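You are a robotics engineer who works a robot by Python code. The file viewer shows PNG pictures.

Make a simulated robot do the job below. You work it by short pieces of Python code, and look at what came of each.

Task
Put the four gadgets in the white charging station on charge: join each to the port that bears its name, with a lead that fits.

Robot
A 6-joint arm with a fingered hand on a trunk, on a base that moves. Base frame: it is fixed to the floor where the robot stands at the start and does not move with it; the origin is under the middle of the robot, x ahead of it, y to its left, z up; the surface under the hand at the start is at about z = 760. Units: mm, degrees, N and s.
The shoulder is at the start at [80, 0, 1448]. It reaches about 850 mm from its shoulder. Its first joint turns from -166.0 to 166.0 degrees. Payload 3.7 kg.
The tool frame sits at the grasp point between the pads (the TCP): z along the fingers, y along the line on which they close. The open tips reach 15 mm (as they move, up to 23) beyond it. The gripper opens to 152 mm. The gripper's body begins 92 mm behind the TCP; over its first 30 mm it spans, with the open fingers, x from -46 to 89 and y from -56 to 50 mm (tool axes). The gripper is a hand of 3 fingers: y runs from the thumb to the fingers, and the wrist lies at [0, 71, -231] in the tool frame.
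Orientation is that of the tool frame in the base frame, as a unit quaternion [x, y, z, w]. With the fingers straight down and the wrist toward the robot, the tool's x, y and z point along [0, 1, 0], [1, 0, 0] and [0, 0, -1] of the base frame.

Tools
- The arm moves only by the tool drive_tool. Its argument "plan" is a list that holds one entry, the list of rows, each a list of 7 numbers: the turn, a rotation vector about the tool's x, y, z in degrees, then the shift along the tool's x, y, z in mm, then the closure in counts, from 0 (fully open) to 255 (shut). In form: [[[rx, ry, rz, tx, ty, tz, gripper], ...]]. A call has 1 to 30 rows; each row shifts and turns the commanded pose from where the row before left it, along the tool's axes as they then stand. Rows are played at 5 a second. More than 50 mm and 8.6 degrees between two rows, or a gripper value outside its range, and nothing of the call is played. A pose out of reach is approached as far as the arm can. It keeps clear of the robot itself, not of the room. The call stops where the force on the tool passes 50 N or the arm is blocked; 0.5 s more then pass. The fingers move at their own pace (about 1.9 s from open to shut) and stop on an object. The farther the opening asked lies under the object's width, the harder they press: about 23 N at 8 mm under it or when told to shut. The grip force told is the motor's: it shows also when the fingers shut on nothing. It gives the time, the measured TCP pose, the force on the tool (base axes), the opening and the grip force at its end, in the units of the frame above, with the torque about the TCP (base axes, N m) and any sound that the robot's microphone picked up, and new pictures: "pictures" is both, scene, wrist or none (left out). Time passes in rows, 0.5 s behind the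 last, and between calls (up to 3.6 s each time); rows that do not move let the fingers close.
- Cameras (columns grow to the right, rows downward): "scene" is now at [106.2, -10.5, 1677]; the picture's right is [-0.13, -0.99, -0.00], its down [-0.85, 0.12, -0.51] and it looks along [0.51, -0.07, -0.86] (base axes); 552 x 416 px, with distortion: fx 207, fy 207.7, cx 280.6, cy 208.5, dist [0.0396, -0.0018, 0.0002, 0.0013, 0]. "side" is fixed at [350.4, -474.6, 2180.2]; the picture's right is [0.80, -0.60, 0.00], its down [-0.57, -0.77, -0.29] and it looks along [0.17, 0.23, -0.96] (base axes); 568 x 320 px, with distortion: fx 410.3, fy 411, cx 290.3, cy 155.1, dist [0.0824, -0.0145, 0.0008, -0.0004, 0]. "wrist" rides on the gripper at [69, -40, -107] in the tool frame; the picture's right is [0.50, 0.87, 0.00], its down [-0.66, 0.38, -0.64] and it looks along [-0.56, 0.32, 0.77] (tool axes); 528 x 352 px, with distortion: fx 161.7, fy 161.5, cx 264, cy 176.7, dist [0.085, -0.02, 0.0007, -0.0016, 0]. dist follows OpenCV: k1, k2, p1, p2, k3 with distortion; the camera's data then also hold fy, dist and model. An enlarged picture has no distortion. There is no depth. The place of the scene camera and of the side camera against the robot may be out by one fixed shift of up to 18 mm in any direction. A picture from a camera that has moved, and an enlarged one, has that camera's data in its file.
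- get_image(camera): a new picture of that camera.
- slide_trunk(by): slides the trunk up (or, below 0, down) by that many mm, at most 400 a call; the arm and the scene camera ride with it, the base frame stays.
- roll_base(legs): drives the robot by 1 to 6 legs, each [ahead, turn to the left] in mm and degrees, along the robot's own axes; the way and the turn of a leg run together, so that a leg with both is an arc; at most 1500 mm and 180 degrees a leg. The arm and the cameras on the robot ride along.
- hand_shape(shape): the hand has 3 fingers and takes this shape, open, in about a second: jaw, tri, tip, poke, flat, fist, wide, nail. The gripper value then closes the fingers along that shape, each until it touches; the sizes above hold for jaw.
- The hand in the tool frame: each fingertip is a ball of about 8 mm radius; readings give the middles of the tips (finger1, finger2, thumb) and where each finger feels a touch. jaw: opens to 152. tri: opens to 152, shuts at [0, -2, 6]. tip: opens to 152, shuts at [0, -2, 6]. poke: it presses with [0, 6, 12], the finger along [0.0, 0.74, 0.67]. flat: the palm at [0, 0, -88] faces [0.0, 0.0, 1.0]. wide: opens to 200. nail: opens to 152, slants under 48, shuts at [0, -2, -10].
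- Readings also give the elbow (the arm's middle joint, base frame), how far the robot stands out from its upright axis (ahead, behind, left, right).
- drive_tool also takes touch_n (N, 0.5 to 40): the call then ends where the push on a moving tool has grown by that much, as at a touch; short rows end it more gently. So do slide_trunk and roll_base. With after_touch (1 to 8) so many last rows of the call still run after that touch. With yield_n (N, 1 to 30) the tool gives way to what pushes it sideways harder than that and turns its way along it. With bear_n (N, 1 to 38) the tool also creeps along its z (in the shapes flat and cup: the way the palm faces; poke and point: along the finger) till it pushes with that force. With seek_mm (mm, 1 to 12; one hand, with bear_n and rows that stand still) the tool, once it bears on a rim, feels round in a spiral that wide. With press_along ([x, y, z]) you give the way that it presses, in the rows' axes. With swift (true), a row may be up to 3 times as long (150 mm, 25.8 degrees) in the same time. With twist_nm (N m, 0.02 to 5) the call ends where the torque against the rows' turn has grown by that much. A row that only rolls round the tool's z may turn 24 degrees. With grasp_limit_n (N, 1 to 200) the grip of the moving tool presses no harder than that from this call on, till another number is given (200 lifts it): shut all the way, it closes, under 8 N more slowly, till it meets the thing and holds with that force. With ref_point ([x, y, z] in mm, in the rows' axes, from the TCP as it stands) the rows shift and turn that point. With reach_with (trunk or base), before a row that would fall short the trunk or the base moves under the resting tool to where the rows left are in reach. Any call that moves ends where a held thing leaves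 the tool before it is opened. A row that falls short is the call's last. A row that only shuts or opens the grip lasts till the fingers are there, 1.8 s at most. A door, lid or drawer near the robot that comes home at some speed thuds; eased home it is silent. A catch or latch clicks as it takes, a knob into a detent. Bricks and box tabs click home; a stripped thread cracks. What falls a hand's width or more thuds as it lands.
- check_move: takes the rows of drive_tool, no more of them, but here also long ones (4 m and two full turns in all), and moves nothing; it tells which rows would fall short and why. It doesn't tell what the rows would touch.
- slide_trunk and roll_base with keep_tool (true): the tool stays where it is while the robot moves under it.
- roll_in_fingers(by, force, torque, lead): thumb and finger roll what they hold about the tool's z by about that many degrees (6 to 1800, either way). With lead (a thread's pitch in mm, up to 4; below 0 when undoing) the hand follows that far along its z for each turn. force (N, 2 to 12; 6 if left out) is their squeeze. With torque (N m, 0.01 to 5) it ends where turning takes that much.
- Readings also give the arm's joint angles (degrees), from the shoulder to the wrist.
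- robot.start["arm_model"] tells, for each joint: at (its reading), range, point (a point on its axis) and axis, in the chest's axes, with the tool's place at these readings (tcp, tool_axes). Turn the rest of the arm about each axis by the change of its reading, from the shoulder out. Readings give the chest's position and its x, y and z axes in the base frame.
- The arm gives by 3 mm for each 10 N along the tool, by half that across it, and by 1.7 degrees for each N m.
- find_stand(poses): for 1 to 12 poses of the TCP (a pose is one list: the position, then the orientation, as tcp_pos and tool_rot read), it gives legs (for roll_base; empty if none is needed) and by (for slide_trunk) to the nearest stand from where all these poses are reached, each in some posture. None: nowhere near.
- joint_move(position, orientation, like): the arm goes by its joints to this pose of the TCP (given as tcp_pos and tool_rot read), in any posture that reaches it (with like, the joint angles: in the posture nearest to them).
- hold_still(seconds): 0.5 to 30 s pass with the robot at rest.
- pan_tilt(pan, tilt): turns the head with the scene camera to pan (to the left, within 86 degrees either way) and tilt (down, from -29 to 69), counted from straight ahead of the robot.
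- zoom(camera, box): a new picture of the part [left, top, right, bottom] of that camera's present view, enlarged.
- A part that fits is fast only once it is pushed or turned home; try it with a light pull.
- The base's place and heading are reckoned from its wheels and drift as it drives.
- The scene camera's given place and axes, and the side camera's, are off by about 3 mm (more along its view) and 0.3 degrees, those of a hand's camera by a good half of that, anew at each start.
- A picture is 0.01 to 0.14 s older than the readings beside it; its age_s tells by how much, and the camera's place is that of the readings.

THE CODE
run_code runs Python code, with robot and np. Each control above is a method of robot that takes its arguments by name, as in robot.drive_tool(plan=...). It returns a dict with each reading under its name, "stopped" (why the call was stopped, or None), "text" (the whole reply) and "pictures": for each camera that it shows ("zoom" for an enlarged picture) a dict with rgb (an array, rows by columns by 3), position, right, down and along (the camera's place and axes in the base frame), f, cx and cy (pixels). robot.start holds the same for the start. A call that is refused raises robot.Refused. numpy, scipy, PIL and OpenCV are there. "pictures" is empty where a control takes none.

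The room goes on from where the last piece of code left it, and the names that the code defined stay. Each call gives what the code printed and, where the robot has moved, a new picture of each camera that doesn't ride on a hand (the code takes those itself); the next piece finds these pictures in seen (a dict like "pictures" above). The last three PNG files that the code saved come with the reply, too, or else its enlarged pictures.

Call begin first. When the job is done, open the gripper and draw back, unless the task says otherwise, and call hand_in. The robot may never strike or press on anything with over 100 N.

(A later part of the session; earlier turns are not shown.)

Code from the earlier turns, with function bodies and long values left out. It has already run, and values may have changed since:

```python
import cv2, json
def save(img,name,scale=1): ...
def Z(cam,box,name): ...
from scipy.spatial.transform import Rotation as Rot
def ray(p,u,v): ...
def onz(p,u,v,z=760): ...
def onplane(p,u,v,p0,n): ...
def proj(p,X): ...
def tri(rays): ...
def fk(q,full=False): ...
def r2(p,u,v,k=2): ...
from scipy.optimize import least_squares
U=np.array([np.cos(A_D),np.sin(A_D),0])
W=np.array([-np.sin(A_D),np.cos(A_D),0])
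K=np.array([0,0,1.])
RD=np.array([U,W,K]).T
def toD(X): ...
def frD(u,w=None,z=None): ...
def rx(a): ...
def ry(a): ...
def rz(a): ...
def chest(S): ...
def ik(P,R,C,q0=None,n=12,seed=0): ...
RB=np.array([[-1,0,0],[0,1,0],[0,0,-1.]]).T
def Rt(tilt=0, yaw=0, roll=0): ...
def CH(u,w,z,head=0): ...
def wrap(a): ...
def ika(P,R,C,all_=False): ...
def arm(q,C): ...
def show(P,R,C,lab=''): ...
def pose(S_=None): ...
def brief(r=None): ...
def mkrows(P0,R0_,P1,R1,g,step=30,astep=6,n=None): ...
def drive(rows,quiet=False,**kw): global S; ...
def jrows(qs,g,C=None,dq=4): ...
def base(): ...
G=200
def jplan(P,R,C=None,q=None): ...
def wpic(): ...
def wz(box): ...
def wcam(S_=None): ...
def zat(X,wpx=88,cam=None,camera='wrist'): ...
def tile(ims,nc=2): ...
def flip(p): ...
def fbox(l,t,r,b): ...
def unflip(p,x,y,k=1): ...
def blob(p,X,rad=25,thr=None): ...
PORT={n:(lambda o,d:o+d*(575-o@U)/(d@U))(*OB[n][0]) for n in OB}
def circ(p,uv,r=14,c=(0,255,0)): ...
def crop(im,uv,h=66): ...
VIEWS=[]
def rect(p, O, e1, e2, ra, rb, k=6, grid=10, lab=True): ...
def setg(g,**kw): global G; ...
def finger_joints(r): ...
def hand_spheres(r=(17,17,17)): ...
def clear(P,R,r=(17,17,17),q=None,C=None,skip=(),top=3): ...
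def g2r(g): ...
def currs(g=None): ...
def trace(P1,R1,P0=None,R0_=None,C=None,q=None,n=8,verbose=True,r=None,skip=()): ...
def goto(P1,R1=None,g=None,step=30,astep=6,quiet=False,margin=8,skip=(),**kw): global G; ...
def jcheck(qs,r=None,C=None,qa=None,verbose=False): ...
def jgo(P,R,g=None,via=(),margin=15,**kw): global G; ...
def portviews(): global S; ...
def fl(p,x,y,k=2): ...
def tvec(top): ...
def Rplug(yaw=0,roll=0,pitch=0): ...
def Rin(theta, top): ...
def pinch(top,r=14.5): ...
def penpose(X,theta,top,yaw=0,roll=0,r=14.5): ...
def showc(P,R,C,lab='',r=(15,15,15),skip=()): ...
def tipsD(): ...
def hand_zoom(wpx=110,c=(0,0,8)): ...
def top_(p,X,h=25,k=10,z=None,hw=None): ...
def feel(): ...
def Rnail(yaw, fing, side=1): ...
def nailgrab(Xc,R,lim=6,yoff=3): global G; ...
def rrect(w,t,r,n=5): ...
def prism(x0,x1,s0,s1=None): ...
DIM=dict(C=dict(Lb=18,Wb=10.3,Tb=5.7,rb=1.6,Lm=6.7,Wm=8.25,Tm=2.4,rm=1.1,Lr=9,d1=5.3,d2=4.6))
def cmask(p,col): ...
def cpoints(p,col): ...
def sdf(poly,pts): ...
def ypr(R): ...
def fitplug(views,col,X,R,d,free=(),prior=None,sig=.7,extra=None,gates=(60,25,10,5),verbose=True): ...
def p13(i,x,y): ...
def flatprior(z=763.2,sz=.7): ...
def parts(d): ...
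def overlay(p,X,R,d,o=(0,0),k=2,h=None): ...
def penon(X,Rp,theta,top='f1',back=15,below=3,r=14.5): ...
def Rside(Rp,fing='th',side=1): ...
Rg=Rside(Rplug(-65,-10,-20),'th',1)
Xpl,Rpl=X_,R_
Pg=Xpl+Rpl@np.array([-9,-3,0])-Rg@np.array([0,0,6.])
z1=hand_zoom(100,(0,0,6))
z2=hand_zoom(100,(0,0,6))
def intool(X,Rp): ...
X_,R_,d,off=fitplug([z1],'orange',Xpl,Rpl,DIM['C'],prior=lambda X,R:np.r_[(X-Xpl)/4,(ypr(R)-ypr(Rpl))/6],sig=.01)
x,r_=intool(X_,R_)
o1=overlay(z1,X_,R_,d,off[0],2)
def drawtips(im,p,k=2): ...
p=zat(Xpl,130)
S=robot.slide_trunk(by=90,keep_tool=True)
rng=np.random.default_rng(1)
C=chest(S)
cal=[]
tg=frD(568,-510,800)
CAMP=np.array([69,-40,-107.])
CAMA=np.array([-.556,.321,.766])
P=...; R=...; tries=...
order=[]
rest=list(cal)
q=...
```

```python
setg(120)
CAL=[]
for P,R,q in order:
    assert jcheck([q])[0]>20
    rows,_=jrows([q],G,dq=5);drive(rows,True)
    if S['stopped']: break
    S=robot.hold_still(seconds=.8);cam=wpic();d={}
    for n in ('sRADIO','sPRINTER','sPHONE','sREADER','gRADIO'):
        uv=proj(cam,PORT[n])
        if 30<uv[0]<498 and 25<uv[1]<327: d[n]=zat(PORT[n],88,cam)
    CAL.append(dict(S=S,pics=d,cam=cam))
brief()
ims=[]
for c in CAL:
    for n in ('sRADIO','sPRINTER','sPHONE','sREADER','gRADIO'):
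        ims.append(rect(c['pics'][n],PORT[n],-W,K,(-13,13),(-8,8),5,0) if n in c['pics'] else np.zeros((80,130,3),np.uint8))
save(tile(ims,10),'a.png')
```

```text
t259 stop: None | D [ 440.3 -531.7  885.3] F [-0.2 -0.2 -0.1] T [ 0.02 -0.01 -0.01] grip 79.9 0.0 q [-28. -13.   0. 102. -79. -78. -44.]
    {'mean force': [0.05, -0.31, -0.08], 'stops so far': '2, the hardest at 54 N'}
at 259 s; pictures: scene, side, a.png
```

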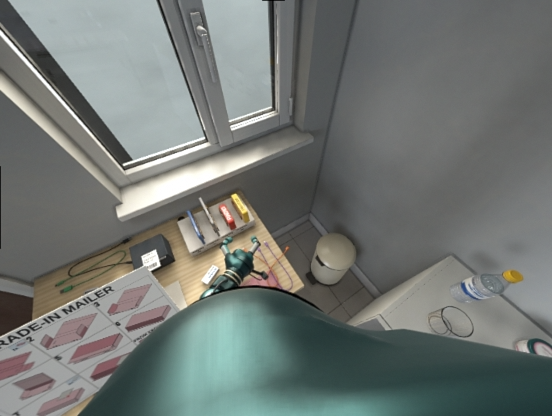

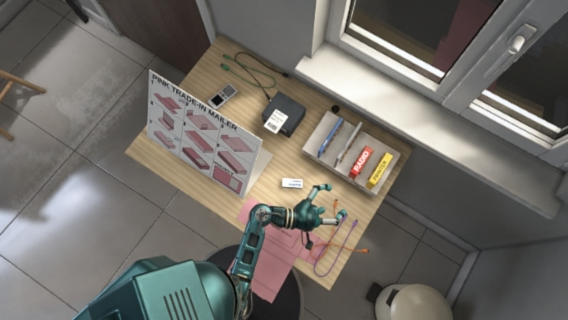

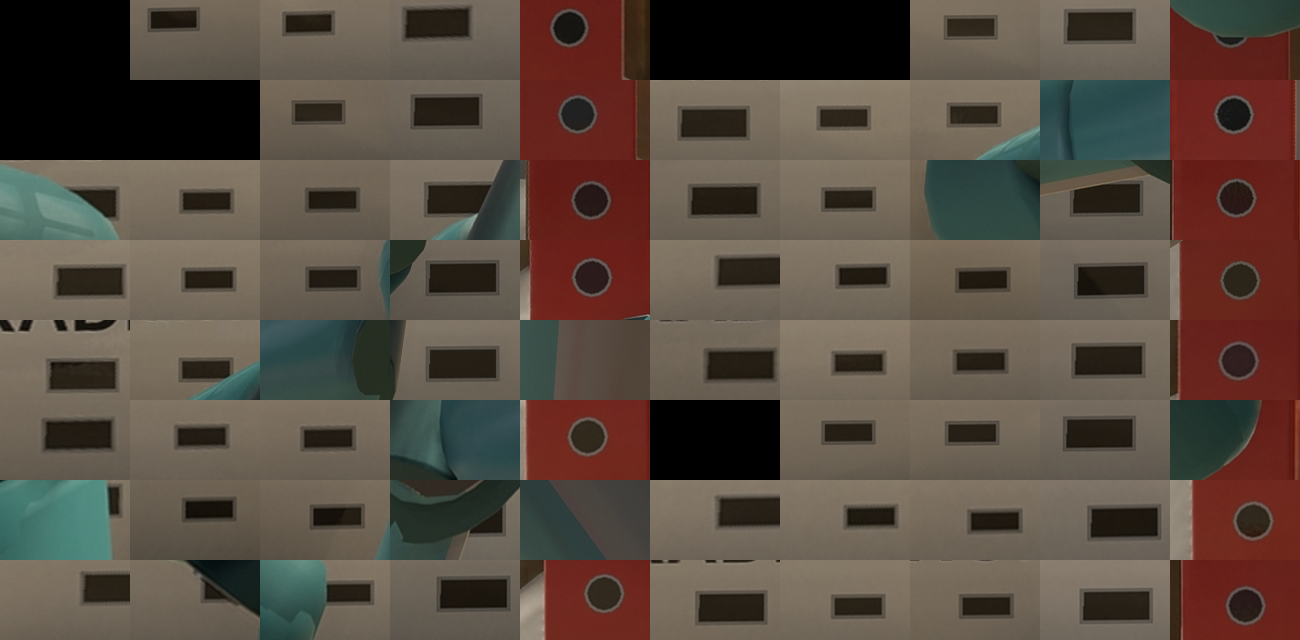

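```python
def port_tpl(kind,k=8):
    # synthetic template: dark hole, grey rim, surround
    if kind=='round':
        n=int(11*k)|1;y,x=(np.mgrid[:n,:n]-n//2)/k;r=np.hypot(x,y)
        return cv2.GaussianBlur(np.where(r<3.3,35,np.where(r<3.9,100,110)).astype(np.float32),(0,0),1)
    w,h=dict(A=(13,5.5),C=(9.2,3.3),V=(3.0,8.9))[kind]
    nx,ny=int((w+5)*k)|1,int((h+5)*k)|1;y,x=np.mgrid[:ny,:nx];x=(x-nx//2)/k;y=(y-ny//2)/k
    d=np.maximum(np.abs(x)-w/2,np.abs(y)-h/2)
    return cv2.GaussianBlur(np.where(d<0,35,np.where(d<.6,85 if kind!='V' else 120,120)).astype(np.float32),(0,0),1)
KIND=dict(sRADIO='A',sREADER='A',sPRINTER='C',sPHONE='C',gRADIO='round',gPHONE='V',gREADER='V',gPRINTER='V')
def findport(p,n,X=None,rng_=9,k=8):
    X=PORT[n] if X is None else X;T=port_tpl(KIND[n],k)
    a=T.shape[1]/2/k+rng_;b=T.shape[0]/2/k+rng_
    im=rect(p,X,-W,K,(-a,a),(-b,b),k,0).astype(np.float32).max(2)
    m=cv2.matchTemplate(im,T,cv2.TM_CCOEFF_NORMED);m[~np.isfinite(m)]=0;iy,ix=np.unravel_index(m.argmax(),m.shape)
    Y=X+(-a+(ix+T.shape[1]//2)/k)*(-W)+(b-(iy+T.shape[0]//2)/k)*K
    return proj(p,Y),float(m.max()),Y
obs=[]
for i,c in enumerate(CAL):
    for n,p in c['pics'].items():
        uv,sc_,Y=findport(p,n)
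        if sc_>.88: obs.append((i,n,p,uv))
print(len(obs))
names=['sRADIO','sPRINTER','sPHONE','sREADER','gRADIO']
def corrcam(p,dt,dr):
    Rc=np.array([p['right'],p['down'],p['along']]).T;q=dict(p)
    q['position']=p['position']+Rc@dt;Rn_=Rc@Rot.from_rotvec(np.radians(dr)).as_matrix()
    q['right'],q['down'],q['along']=Rn_.T;return q
def fcal(x):
    dt,dr=x[:3],x[3:6];pts=dict(zip(names,x[6:21].reshape(5,3)));nv=x[21:].reshape(-1,6);res=[]
    for i,n,p,uv in obs:
        q=corrcam(p,dt+nv[i,:3],dr+nv[i,3:]);res.append((proj(q,pts[n])-uv)/1.0)
    res+=[nv[:,:3].ravel()/.35,nv[:,3:].ravel()/.12,dt/2.5,dr/.3]
    return np.concatenate(res)
x0=np.r_[np.zeros(6),np.ravel([PORT[n] for n in names]),np.zeros(6*len(CAL))]
r=least_squares(fcal,x0,loss='soft_l1',max_nfev=25)
sd=np.sqrt(np.diag(np.linalg.inv(r.jac.T@r.jac)))
print(r.cost,r.x[:6],sd[:6]);print(toD(r.x[6:21].reshape(5,3)));print(r.x[21:].reshape(-1,6).std(0),np.abs(r.fun[:2*len(obs)]).mean())
print(r.x[21:].reshape(-1,6))
```

```text
60
17.394447268637215 [-0.92  1.48  0.8  -0.06  0.02 -0.13] [0.63 0.55 0.62 0.11 0.14 0.14]
[[ 565.67 -376.07  779.67]
 [ 567.21 -441.89  779.7 ]
 [ 568.82 -507.7   779.73]
 [ 570.28 -573.63  779.81]
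 [ 571.61 -540.51  833.77]]
[0.16 0.14 0.28 0.09 0.07 0.04] 0.22489772578194642
[[ 0.44 -0.01  0.06 -0.01  0.08  0.14]
 [-0.06 -0.16 -0.05  0.13 -0.03 -0.02]
 [ 0.02  0.1  -0.06 -0.04 -0.    0.01]
 [-0.16 -0.2  -0.1   0.22 -0.11 -0.01]
 [ 0.14 -0.02 -0.06  0.03  0.1  -0.02]
 [-0.13 -0.13  0.18  0.05 -0.08 -0.06]
 [-0.01 -0.26  0.14  0.1  -0.    0.03]
 [-0.08  0.05 -1.07 -0.01 -0.03  0.03]
 [ 0.03  0.1   0.22 -0.07  0.04 -0.02]
 [ 0.13  0.09 -0.05 -0.03  0.12  0.01]
 [-0.04 -0.1   0.11  0.01 -0.05  0.01]
 [-0.16  0.21 -0.09 -0.05 -0.03 -0.05]
 [-0.   -0.06  0.02  0.04  0.    0.  ]
 [-0.01  0.21  0.13 -0.16 -0.02 -0.02]
 [ 0.22  0.04  0.03 -0.04  0.15 -0.01]
 [-0.2   0.15 -0.08 -0.12 -0.08 -0.01]]
at 259 s; pictures: none, as the robot has not moved
```

```python
CDT,CDR=r.x[:3].copy(),r.x[3:6].copy()
for n,X_ in zip(names,r.x[6:21].reshape(5,3)): PORT[n]=X_
YAW=1.34
def wpic(): return corrcam(robot.get_image(camera='wrist')['pictures']['wrist'],CDT,CDR)
def wz(box): return corrcam(robot.zoom(camera='wrist',box=[float(b) for b in box])['pictures']['zoom'],CDT,CDR)
def zat(X,wpx=88,cam=None,camera='wrist'):
    cam=cam or (wpic() if camera=='wrist' else robot.get_image(camera=camera)['pictures'][camera])
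    H,Wd=cam['rgb'].shape[:2]
    u,v=proj(cam,X);hpx=wpx*H/Wd
    l=min(max(u-wpx/2,0),Wd-wpx);t=min(max(v-hpx/2,0),H-hpx)
    p=robot.zoom(camera=camera,box=[float(l),float(t),float(l+wpx),float(t+hpx)])['pictures']['zoom']
    return corrcam(p,CDT,CDR) if camera=='wrist' else p
for c in CAL[:4]:
    P,R=pose(c['S']);print(R.T@(c['cam']['position']-P),R.T@c['cam']['along'])
ims=[]
for g in (225,250):
    setg(g);S=robot.hold_still(seconds=.6);print(S['fingertips'])
    p=hand_zoom(100,(0,0,6));ims.append(drawtips(cv2.resize(p['rgb'],None,fx=2,fy=2),p))
save(np.vstack(ims),'a.png')
# gadget sockets from the older views
for n in ('gPHONE','gREADER','gPRINTER','gRADIO'):
    rs=[]
    for i,o in globals().get('off_',{0:['gPHONE','gREADER','gRADIO'],2:['gPHONE','gREADER','gRADIO','gPRINTER'],3:['gREADER','gRADIO','gPRINTER'],4:['gPHONE','gREADER','gRADIO','gPRINTER']}).items():
        if n in o:
            p=corrcam(VIEWS[i][n],CDT,CDR);uv,sc_,Y=findport(p,n,rng_=5);rs.append(ray(p,*uv));print(n,i,round(sc_,2),toD(Y))
    X_,e=tri(rs);print(toD(X_),e)
```

```text
[  67.94  -39.6  -106.65] [-0.56  0.32  0.77]
[  67.44  -39.11 -107.61] [-0.55  0.32  0.77]
[  67.57  -39.79 -105.46] [-0.56  0.32  0.76]
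[  67.2   -38.98 -107.22] [-0.56  0.32  0.77]
[[14.8, 8.2, 6.1], [-15.2, 9.3, 6.4], [-0.3, -17.6, 6.0]]
[[8.5, 5.2, 5.9], [-8.3, 4.8, 6.4], [-0.1, -10.4, 5.8]]
gPHONE 0 0.86 [ 562.97 -410.92  840.59]
gPHONE 2 0.86 [ 562.97 -410.42  840.97]
gPHONE 4 0.83 [ 562.97 -413.04  839.97]
[ 565.01 -410.6   839.87] [0.2, 1.24, 1.43]
gREADER 0 0.86 [ 568.06 -474.39  857.45]
gREADER 2 0.88 [ 568.06 -473.14  857.95]
gREADER 3 0.89 [ 568.06 -475.27  857.07]
gREADER 4 0.88 [ 568.06 -475.52  856.45]
[ 569.01 -474.35  857.04] [0.26, 1.57, 0.35, 1.28]
gPRINTER 2 0.9 [ 572.59 -604.45  842.55]
gPRINTER 3 0.88 [ 572.59 -606.2   841.93]
gPRINTER 4 0.91 [ 572.59 -606.82  840.8 ]
[ 573.09 -605.93  841.68] [1.42, 0.31, 1.35]
gRADIO 0 0.99 [ 571.61 -540.57  833.95]
gRADIO 2 0.98 [ 571.61 -538.94  834.58]
gRADIO 3 0.98 [ 571.61 -540.19  833.7 ]
gRADIO 4 0.98 [ 571.61 -541.19  832.45]
[ 570.76 -540.2   833.93] [0.24, 1.54, 0.24, 1.46]
at 264 s; pictures: scene, side, a.png
```

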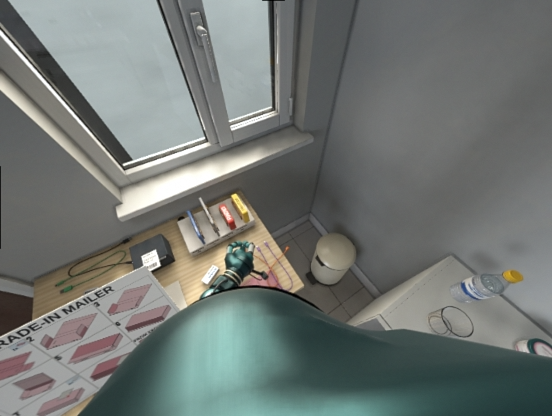

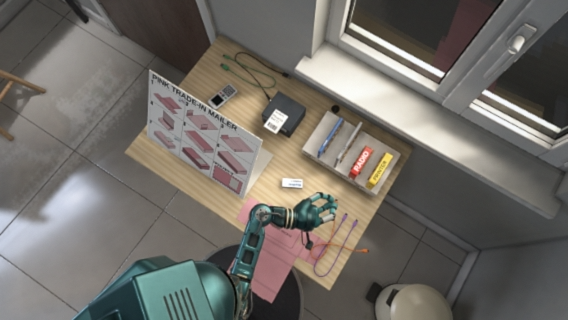

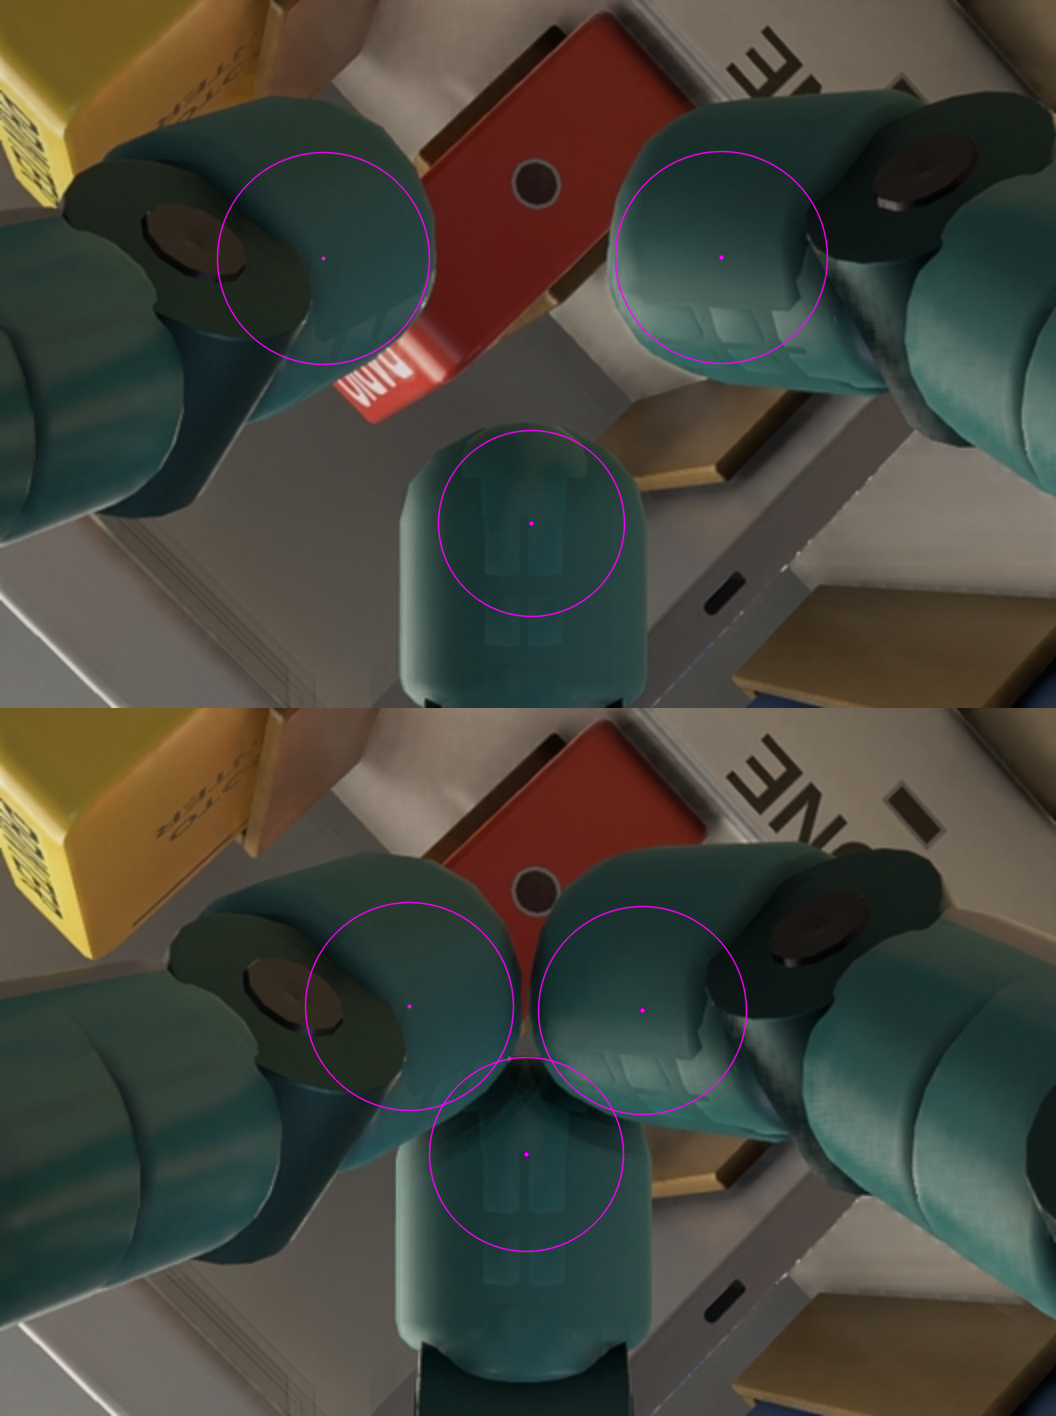

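```python
for n,v in dict(gPHONE=(568.6,-408.8,840.5),gREADER=(570.1,-474.6,857),gPRINTER=(573.1,-606.3,841.7)).items(): PORT[n]=frD(*v)
cs=[corrcam(c['cam'],CDT,CDR) for c in CAL]
CAM_P=np.mean([pose(c['S'])[1].T@(q['position']-pose(c['S'])[0]) for c,q in zip(CAL,cs)],0)
CAM_R=Rot.from_matrix([pose(c['S'])[1].T@np.array([q['right'],q['down'],q['along']]).T for c,q in zip(CAL,cs)]).mean().as_matrix()
print(CAM_P,CAM_R)
def toolpic(p):
    q=dict(p);q['position']=CAM_P.copy();q['right'],q['down'],q['along']=CAM_R.T;return q
def rigid(p):
    # picture with its camera placed by the tool reading
    P,R=pose();q=dict(p);q['position']=P+R@CAM_P;q['right'],q['down'],q['along']=(R@CAM_R).T;return q
setg(200)
jgo(frD(410,-690,850),Rnail(-55,'th',1))
S=robot.hand_shape(shape='nail');setg(185)
S=robot.slide_trunk(by=-90,keep_tool=True);brief()
Rg=Rside(Rplug(-62,-8,-24),'th',1)
def nailpose(X,Rp,R,z=-6): return X+Rp@np.array([-9.3,-3,0])-R@np.array([0,0,z])
Pg=nailpose(Xpl,Rpl,Rg)
goto(Pg-60*Rg[:,2],Rg,margin=8);S=robot.hold_still(seconds=.5);pa=zat(Xpl,100)
goto(Pg-25*Rg[:,2],Rg,margin=5,touch_n=4);S=robot.hold_still(seconds=.5);pb=zat(Xpl,100)
X_,R_,d,off=fitplug([pa,pb],'orange',Xpl,Rpl,DIM['C'],prior=lambda X,R:np.r_[(X-Xpl)/6,(ypr(R)-ypr(Rpl))/6],sig=.5)
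save(tile([overlay(p,X_,R_,d,o,2,300) for p,o in zip((pa,pb),off)]),'a.png')
```

```text
[  66.43  -40.18 -107.48] [[ 0.5  -0.66 -0.56]
 [ 0.86  0.38  0.32]
 [ 0.   -0.64  0.76]]
t273 stop: None | D [ 409.5 -689.7  850.5] F [ 0.9 -0.3  1.2] T [-0.01  0.04  0.02] grip 32.9 0.1 q [ 34.  17.   0.  86.  39. -94. 106.]
    {"joints allow a turn about the tool's z of": [60.0, -40.0], 'stops so far': '2, the hardest at 54 N'}
t279 stop: None | D [ 409.6 -691.5  849.7] F [ 1.1  0.8 -0.2] T [ 0.02 -0.01  0.  ] grip 41.6 0.1 q [  34.   21.    0.  100.   42. -108.  118.]
    {'stops so far': '2, the hardest at 54 N'}
t281 stop: None | D [ 414.3 -729.9  787.2] F [-0.8 -0.2  0.4] T [-0.   -0.04 -0.03] grip 41.6 0.1 q [ 36.  44.   0.  41.  37. -98. 113.]
    {"joints allow a turn about the tool's z of": [60.0, -10.0], 'stops so far': '2, the hardest at 54 N'}
t283 stop: None | D [ 402.6 -718.3  755.5] F [-0.2 -1.1 -0.8] T [-0.02 -0.02  0.  ] grip 41.6 0.1 q [ 36.  41.   0.  40.  37. -95. 110.]
    {"joints allow a turn about the tool's z of": [60.0, -10.0], 'stops so far': '2, the hardest at 54 N'}
fit D [ 410.8 -719.2  731.9] ypr [-52.2 -31.5 -11.6] n [150, 174] cost 4.2 sd [0.99 0.45 1.05 3.56 4.16 0.32] {} off mm [[0.1, -0.4], [-0.1, 0.3]]
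at 284 s; pictures: scene, side, a.png
```

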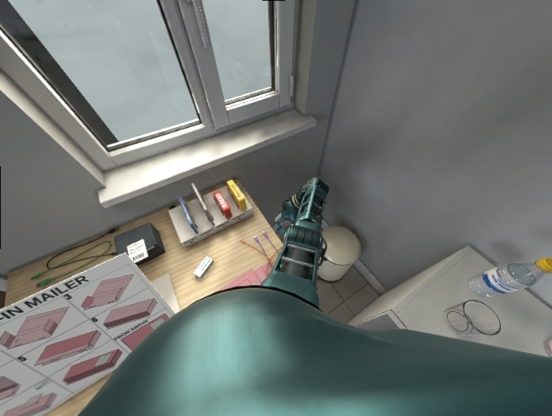

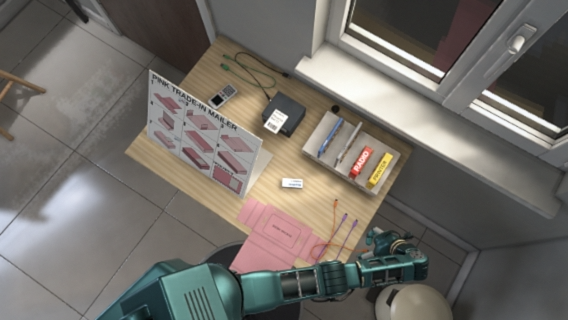

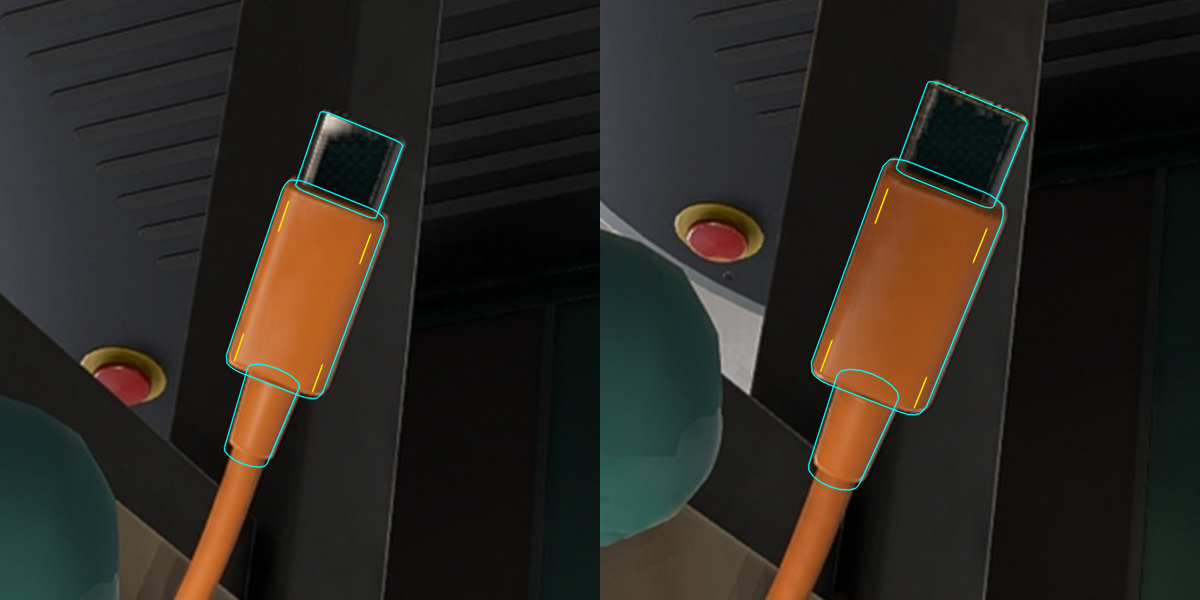

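```python
SHAPE=None
def finger_joints(r):
    if (SHAPE or S['shape'])=='nail':
        tipc=np.array([r,np.interp(r,[31,42,50],[-10,0,6])]);a=np.radians(np.interp(r,[8,31,50,84],[77,77,15,-10]))
    else:
        tipc=np.array([r,6.]);a=np.radians(np.interp(r,[8,17,40,84],[32,32,20,-10]))
    d=tipc+21.5*np.array([np.sin(a),-np.cos(a)]);b=np.array([40.,-92]);L1,L2=53.5,35.6
    v=d-b;D=np.linalg.norm(v);D_=min(D,L1+L2-.01);x=(L1*L1-L2*L2+D_*D_)/(2*D_);h=np.sqrt(max(L1*L1-x*x,0))
    k=b+v/D*x+h*np.array([v[1],-v[0]])/D
    return b,k,d,tipc
Xpl,Rpl=X_,R_;C=chest(S)
for yaw,roll,pitch in ((-62,-8,-24),(-58,-8,-26),(-62,0,-26),(-66,0,-26)):
    Rg=Rside(Rplug(yaw,roll,pitch),'th',1);Pg=nailpose(Xpl,Rpl,Rg)
    print(yaw,roll,pitch,clear(Pg,Rg,(26,26,26),top=1),[(q.round().tolist(),round(m)) for q,m in ika(Pg,Rg,C)][:1])
```

```text
-62 -8 -24 [(5.6, 'desk', 'th')] [([36.0, 43.0, 0.0, 31.0, 37.0, -88.0, 106.0], 27)]
-58 -8 -26 [(1.7, 'desk', 'th')] []
-62 0 -26 [(10.4, 'desk', 'th')] [([39.0, 44.0, 0.0, 26.0, 44.0, -88.0, 102.0], 24)]
-66 0 -26 [(9.0, 'desk', 'f2')] [([40.0, 41.0, 0.0, 33.0, 45.0, -88.0, 107.0], 27)]
at 284 s; pictures: none, as the robot has not moved
```

```python
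S=robot.slide_trunk(by=-35,keep_tool=True)
setg(202)
Rg=Rside(Rplug(-58,-4,-28),'th',1);Pg=nailpose(Xpl,Rpl,Rg)
goto(Pg-20*Rg[:,2],Rg,margin=3,touch_n=4,step=6)
goto(Pg,Rg,margin=3,touch_n=4,step=5);S=robot.hold_still(seconds=.5)
z1=rigid(hand_zoom(100,(0,0,-4)))
X_,R_,d,off=fitplug([z1],'orange',Xpl,Rpl,DIM['C'],prior=lambda X,R:np.r_[(X-Xpl)/2,(ypr(R)-ypr(Rpl))/4],sig=.01)
x,r_=intool(X_,R_);print('centre',x-9.3*r_[:,0],'axis',r_[:,0],'left',r_[:,1]);print(S['fingertips'])
save(overlay(z1,X_,R_,d,off[0],2),'a.png')
```

```text
t287 stop: None | D [ 407.8 -719.   749.6] F [0.5 0.1 0.1] T [-0.02 -0.02 -0.02] grip 31.4 0.1 q [ 37.  47.   0.  33.  40. -99. 109.]
    {"joints allow a turn about the tool's z of": [60.0, 0.0], 'stops so far': '2, the hardest at 54 N'}
t288 stop: None | D [ 401.2 -713.2  732. ] F [-0.  -0.4  0.4] T [-0.01 -0.04 -0.03] grip 31.4 0.0 q [ 37.  45.   0.  34.  41. -97. 107.]
    {"joints allow a turn about the tool's z of": [60.0, 0.0], 'stops so far': '2, the hardest at 54 N'}
fit D [ 409.3 -718.2  731.5] ypr [-51.4 -31.5 -12.9] n [184] cost 4.2 sd [1.07 0.26 0.75 2.94 2.72 0.44] {} off mm [[0.0, 0.0]]
centre [-1.36 -3.09 -4.35] axis [ 0.99 -0.1   0.06] left [-0.11 -0.97  0.21]
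[[21.4, 12.6, -10.2], [-20.2, 11.6, -9.9], [0.2, -23.9, -9.7]]
at 289 s; pictures: scene, side, a.png
```

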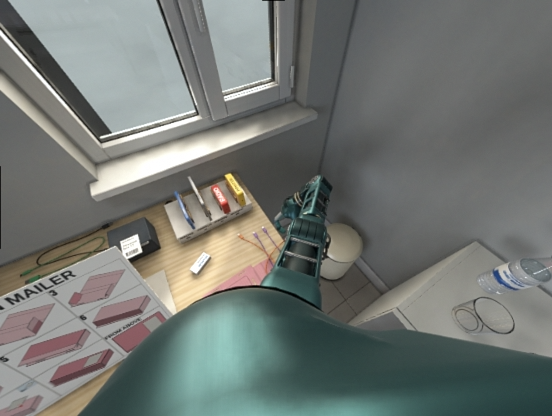

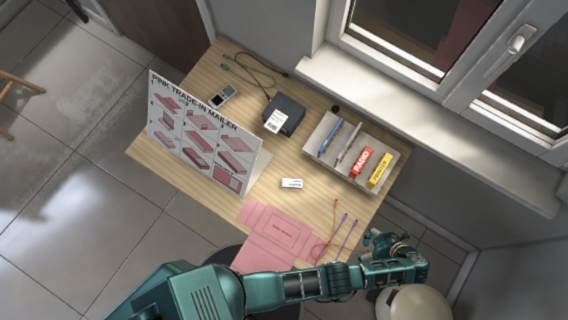

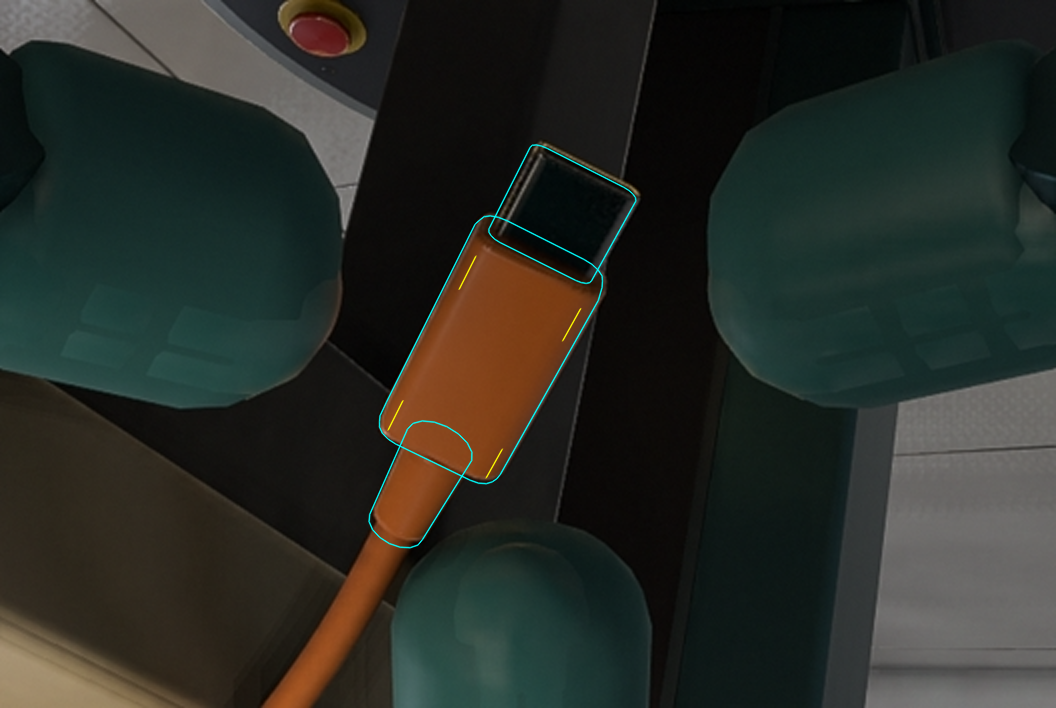

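```python
drive([[0,0,0,-1,0,2.2,G],[0,0,0,0,0,0,G]],True)
setg(255,grasp_limit_n=6);drive([[0,0,0,0,0,0,G]]*5);feel()
z2=hand_zoom(100,(0,0,-4));save(z2['rgb'],'a.png',1.5)
```

```text
t292 stop: None | D [ 401.8 -712.6  730.2] F [ 0.5 -0.2  0.7] T [ 0.01  0.02 -0.03] grip 0.0 5.9 q [ 37.  45.   0.  34.  41. -97. 107.]
    {'mean force': [-0.3, 0.33, -0.1], "joints allow a turn about the tool's z of": [60.0, 0.0], 'stops so far': '2, the hardest at 54 N'}
tips [[5.9, 4.1, -8.9], [-5.3, 3.8, -8.8], [0.4, -9.1, -8.8]] touch None
  tipsD [[403.9, -722.5, 735.5], [398.9, -713.9, 740.7], [412.2, -711.0, 737.3]]  touchD []
at 292 s; pictures: scene, side, a.png
```

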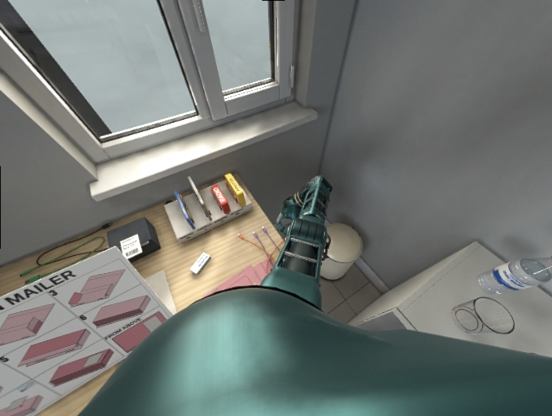

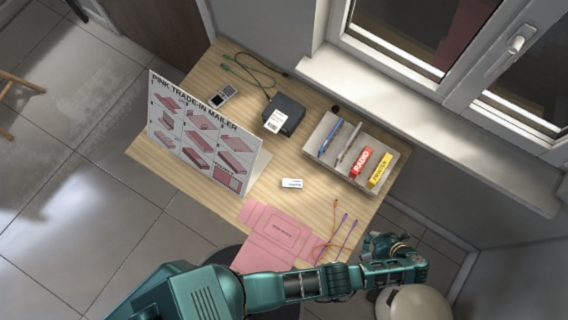

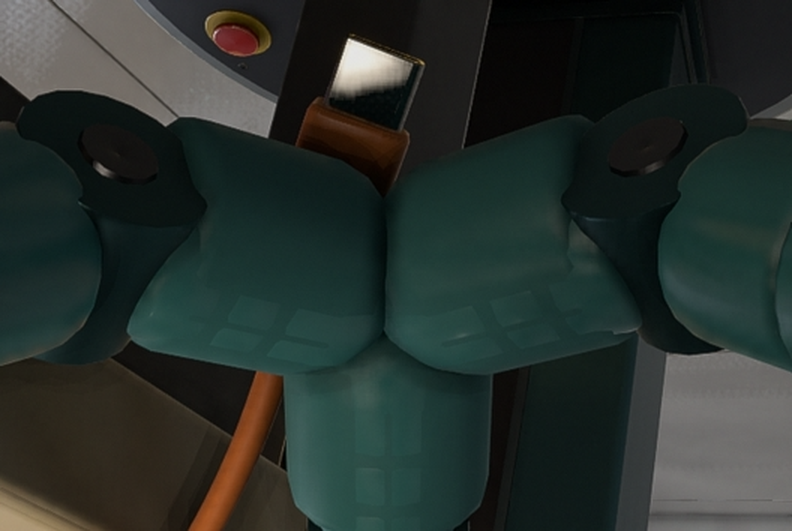

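```python
setg(200,grasp_limit_n=200);S=robot.hold_still(seconds=1)
P,R=pose();goto(P-30*R[:,2],R,margin=0,step=8,quiet=True);S=robot.hold_still(seconds=1)
pa=zat(Xpl,100)
X_,R_,d,off=fitplug([pa],'orange',Xpl,Rpl,DIM['C'],prior=lambda X,R:np.r_[(X-Xpl)/6,(ypr(R)-ypr(Rpl))/6],sig=.01)
save(overlay(pa,X_,R_,d,off[0],2),'a.png')
Xpl,Rpl=X_,R_
SHAPE='tip';C=chest(S)
for top in ('f1','th','f2'):
 for th in (10,20,30):
  for dy,dr in ((0,0),(-8,5)):
    Rp=Rpl@rz(dy)@rx(dr)
    R=Rp@Rin(th,top);P=Xpl+Rpl@np.array([-6,0,0])-R@pinch(top)
    print(top,th,dy,dr,clear(P,R,(20,20,20),top=1),[(q.round().tolist(),round(m)) for q,m in ika(P,R,C)][:1])
SHAPE=None
```

```text
fit D [ 413.9 -718.3  727.9] ypr [-48.4 -31.8 -10.7] n [164] cost 1.4 sd [1.28 0.41 1.17 4.07 4.44 0.42] {} off mm [[-0.0, -0.0]]
f1 10 0 0 [(-3.7, 'desk', 'th')] []
f1 10 -8 5 [(-0.7, 'desk', 'th')] []
f1 20 0 0 [(-7.2, 'desk', 'th')] [([30.0, 44.0, 0.0, 39.0, 29.0, -112.0, 72.0], 3)]
f1 20 -8 5 [(-4.9, 'desk', 'th')] [([32.0, 40.0, 0.0, 48.0, 33.0, -111.0, 81.0], 4)]
f1 30 0 0 [(-11.0, 'desk', 'th')] []
f1 30 -8 5 [(-8.1, 'desk', 'th')] [([31.0, 31.0, 0.0, 68.0, 31.0, -112.0, 81.0], 3)]
th 10 0 0 [(-3.7, 'desk', 'f2')] []
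th 10 -8 5 [(-0.7, 'desk', 'f2')] [([23.0, 30.0, 0.0, 70.0, -14.0, -83.0, -163.0], 9)]
th 20 0 0 [(-7.2, 'desk', 'f2')] []
th 20 -8 5 [(-4.9, 'desk', 'f2')] [([21.0, 22.0, 0.0, 83.0, -18.0, -79.0, -163.0], 9)]
th 30 0 0 [(-11.0, 'desk', 'f2')] [([20.0, 15.0, 0.0, 92.0, -15.0, -72.0, -171.0], 1)]
th 30 -8 5 [(-8.1, 'desk', 'f2')] [([19.0, 15.0, 0.0, 92.0, -22.0, -73.0, -161.0], 11)]
f2 10 0 0 [(-3.7, 'desk', 'f1')] []
f2 10 -8 5 [(-0.7, 'desk', 'f1')] []
f2 20 0 0 [(-7.2, 'desk', 'f1')] []
f2 20 -8 5 [(-4.9, 'desk', 'f1')] []
f2 30 0 0 [(-11.0, 'desk', 'f1')] []
f2 30 -8 5 [(-8.1, 'desk', 'f1')] []
at 297 s; pictures: scene, side, a.png
```

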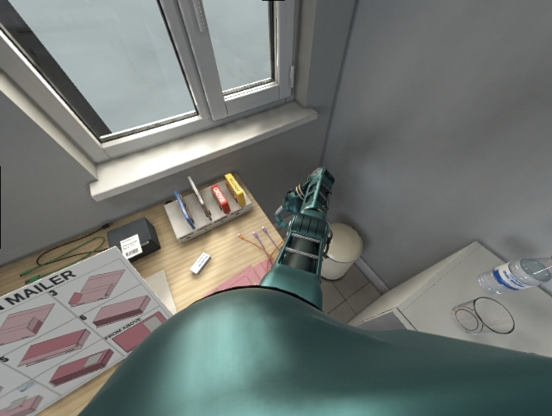

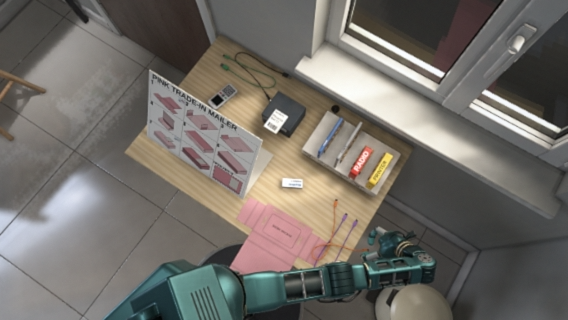

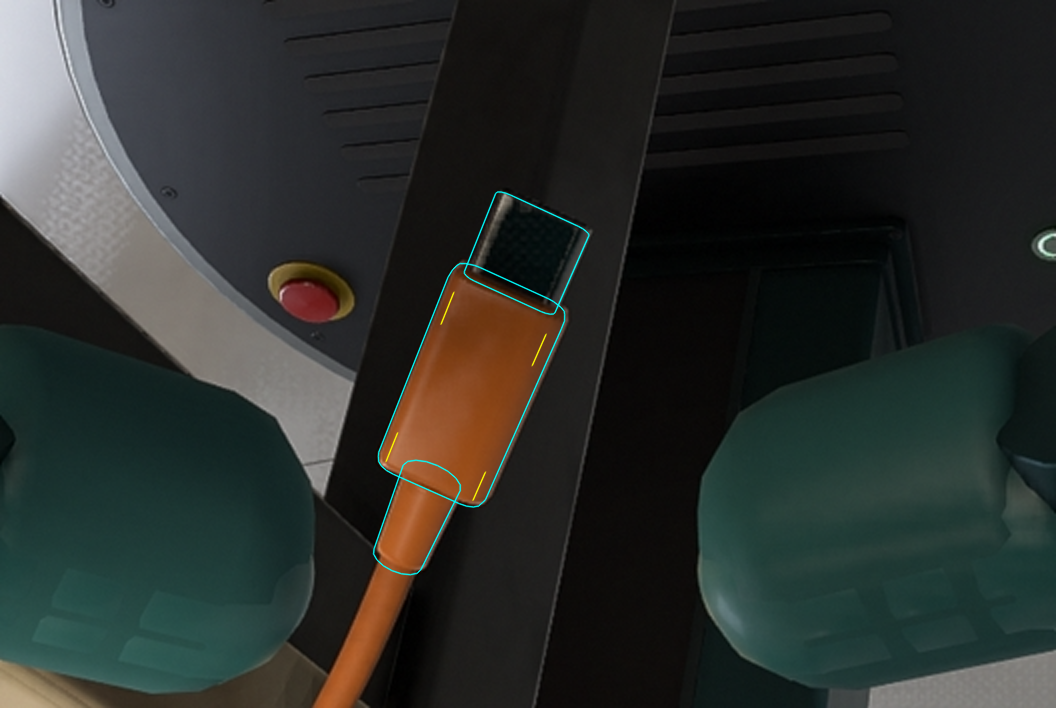

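```python
P,R=pose();goto(frD(410,-725,815),Rside(Rplug(-60,0,-15),'th',1),margin=0,quiet=True)
S=robot.hand_shape(shape='tip');setg(200)
Rg=Rside(Rplug(-60,0,-20),'th',1);Pg=Xpl+Rpl@np.array([-11,-1,0])-Rg@np.array([0,0,-3.])
print(clear(Pg,Rg,(25,25,25)))
goto(Pg-30*Rg[:,2],Rg,margin=3,touch_n=4)
goto(Pg,Rg,margin=1,touch_n=3,step=5)
setg(252,grasp_limit_n=4);drive([[0,0,0,0,0,0,G]]*3);feel()
z2=hand_zoom(130,(0,0,-4));save(z2['rgb'],'a.png',1.5)
```

```text
[(8.7, 'desk', 'th'), (101.4, 'station', 'th'), (122.8, 'printer', 'th')]
t304 stop: None | D [ 411.3 -720.   757. ] F [ 0.6 -0.7 -0.1] T [ 0.04  0.01 -0.05] grip 32.3 0.2 q [  38.   35.    0.   60.   44. -102.  115.]
    {"joints allow a turn about the tool's z of": [60.0, -40.0], 'stops so far': '2, the hardest at 54 N'}
t306 stop: None | D [ 406.6 -709.1  732.8] F [ 0.3 -0.  -0.2] T [-0.02 -0.   -0.03] grip 32.3 0.0 q [ 38.  34.   0.  58.  44. -99. 112.]
    {"joints allow a turn about the tool's z of": [60.0, -30.0], 'stops so far': '2, the hardest at 54 N'}
t308 stop: stopped in row 1: the held thing left the tool; the commanded pose is now the measured one | D [ 406.6 -709.3  733.2] F [-0.3 -0.1 -0.3] T [-0.    0.02  0.01] grip 0.0 0.1 q [ 38.  34.   0.  58.  44. -99. 112.]
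    {'mean force': [-0.12, -0.03, 0.04], "joints allow a turn about the tool's z of": [60.0, -30.0], 'stops so far': '2, the hardest at 54 N', 'stopped in row 1': 'the held thing left the tool; the commanded pose is now the measured one'}
t309 stop: None | D [ 406.6 -709.3  733.2] F [ 0.2 -0.2  0.9] T [-0.03 -0.01  0.02] grip 0.0 2.7 q [ 38.  34.   0.  58.  44. -99. 112.]
    {'mean force': [-0.14, 0.08, -0.31], "joints allow a turn about the tool's z of": [60.0, -30.0], 'stops so far': '2, the hardest at 54 N'}
tips [[7.0, 3.9, 9.0], [-5.4, 3.3, 8.0], [0.2, -7.1, 8.1]] touch None
  tipsD [[405.0, -714.2, 722.3], [399.8, -704.1, 727.5], [411.5, -703.5, 725.6]]  touchD []
at 309 s; pictures: scene, side, a.png
```

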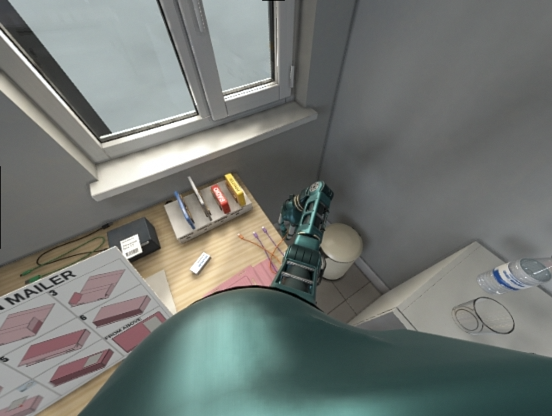

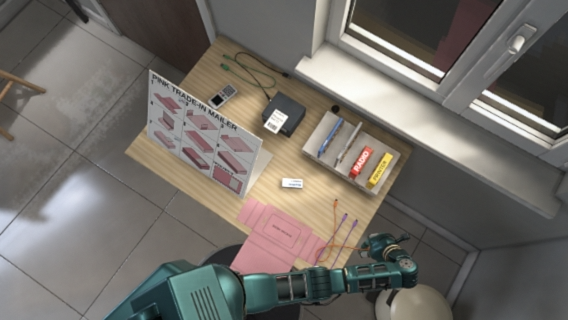

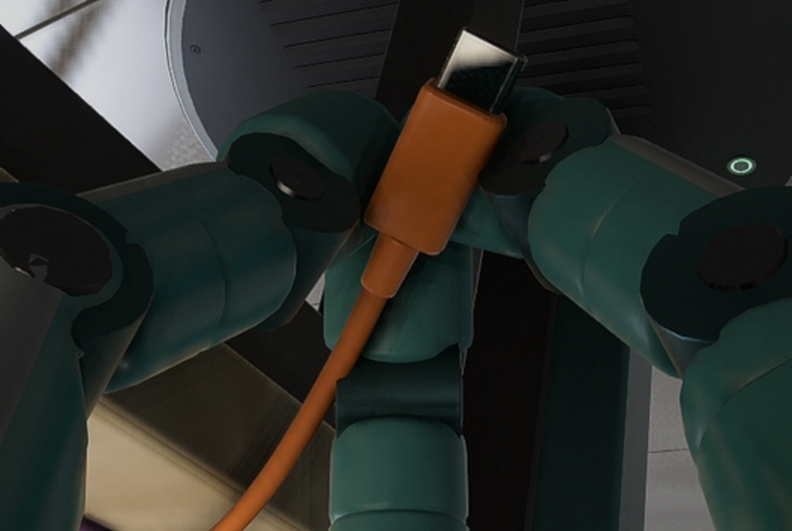

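```python
P,R=pose();Rg2=Rside(Rplug(-62,0,-5),'th',1)
goto(frD(403,-712,770),Rg2,margin=1,step=4,astep=2)
z1=hand_zoom(150,(0,0,-4))
goto(frD(388,-688,785),Rg2,margin=1,step=4,astep=2)
z2=hand_zoom(150,(0,0,-4))
save(tile([z1['rgb'],z2['rgb']]),'a.png',1.3);save(flip(wpic()),'b.png',2)
```

```text
t311 stop: None | D [ 404.2 -712.   769.5] F [-0.3  0.7 -0.5] T [-0.   -0.01  0.  ] grip 0.0 4.0 q [  37.   23.    0.   88.   41. -100.  117.]
    {"joints allow a turn about the tool's z of": [50.0, -30.0], 'stops so far': '2, the hardest at 54 N'}
t314 stop: None | D [ 387.5 -689.8  784.4] F [ 0.9 -0.2  0.7] T [-0.01  0.    0.01] grip 0.0 3.8 q [  36.   18.    0.   98.   41. -104.  121.]
    {"joints allow a turn about the tool's z of": [50.0, -20.0], 'stops so far': '2, the hardest at 54 N'}
at 314 s; pictures: scene, side, a.png, b.png
```

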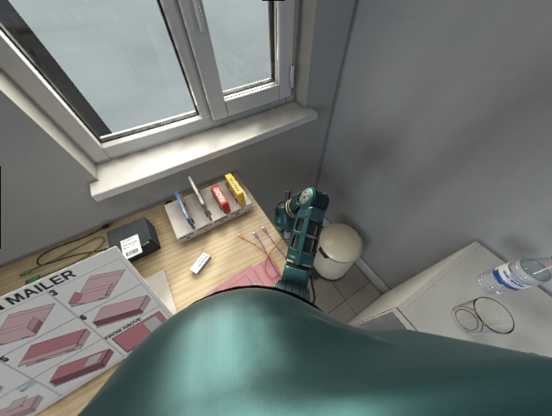

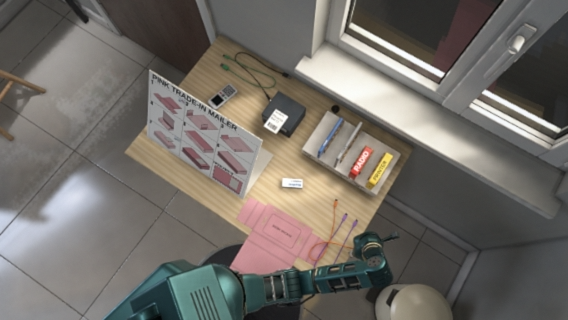

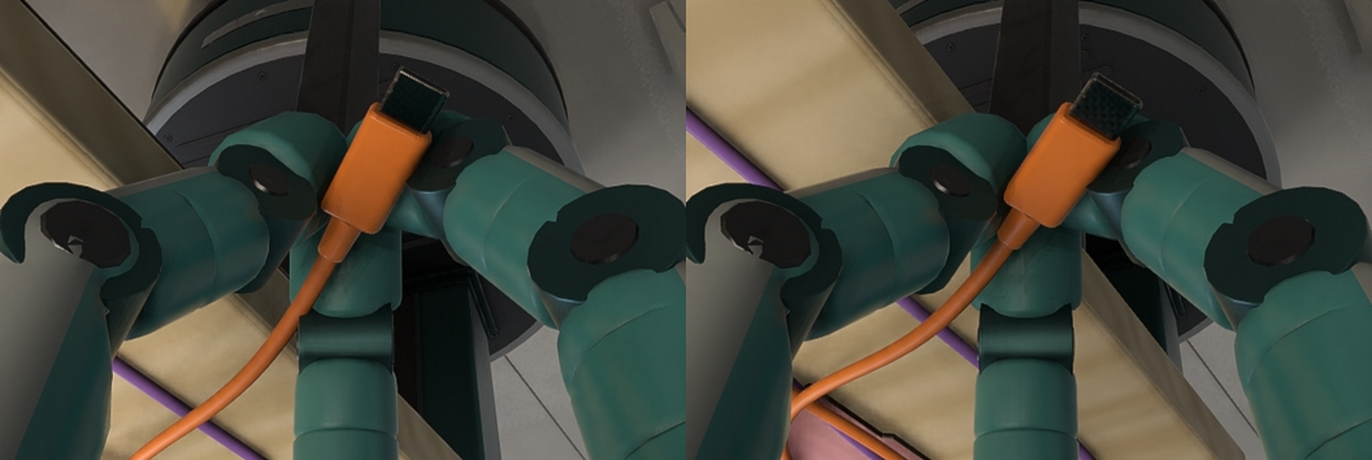

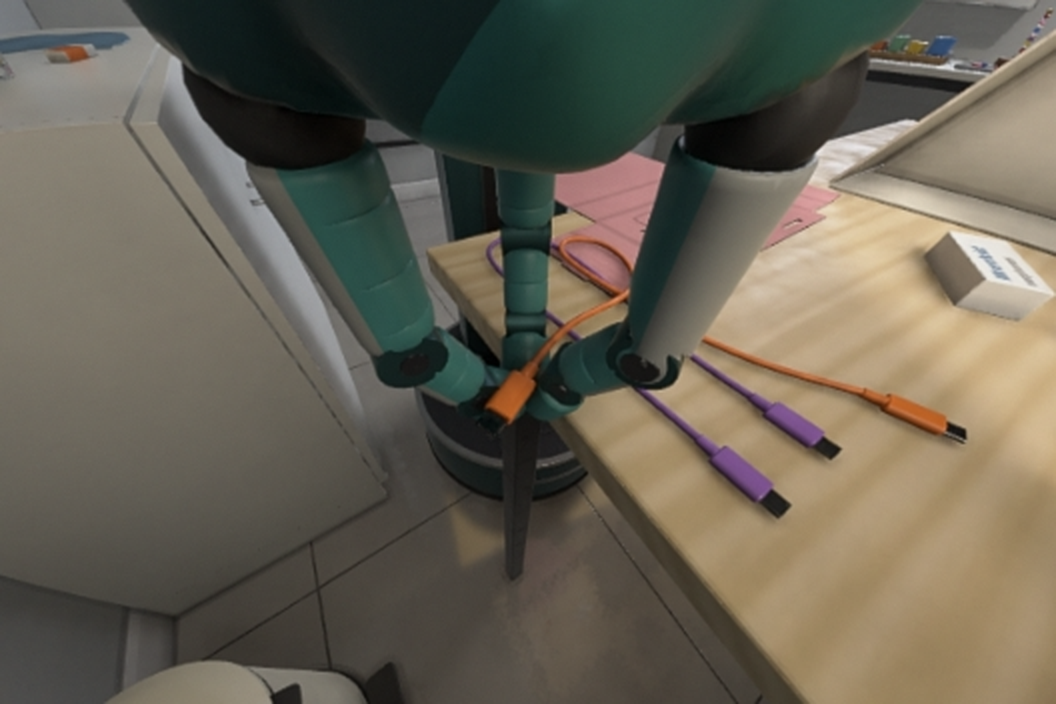

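```python
goto(frD(385,-730,770),Rside(Rplug(-75,0,0),'th',1),margin=1,step=4,astep=2)
z1=hand_zoom(150,(0,0,-4))
goto(frD(368,-757,755),Rside(Rplug(-88,0,-8),'th',1),margin=1,step=4,astep=2)
z2=hand_zoom(150,(0,0,-4))
save(tile([z1['rgb'],z2['rgb']]),'a.png',1.3);save(flip(wpic()),'b.png',2)
```

```text
t316 stop: None | D [ 386.  -729.4  769.8] F [-0.4  0.3  0. ] T [-0.01 -0.01  0.  ] grip 0.0 4.8 q [ 39.  17.   0.  97.  36. -94. 124.]
    {"joints allow a turn about the tool's z of": [40.0, -40.0], 'stops so far': '2, the hardest at 54 N'}
t319 stop: None | D [ 368.3 -757.2  755.5] F [-1.   0.9  0.5] T [-0.04  0.01 -0.02] grip 0.0 4.3 q [ 45.  20.   0.  88.  37. -90. 131.]
    {"joints allow a turn about the tool's z of": [40.0, -50.0], 'stops so far': '2, the hardest at 54 N'}
at 319 s; pictures: scene, side, a.png, b.png
```

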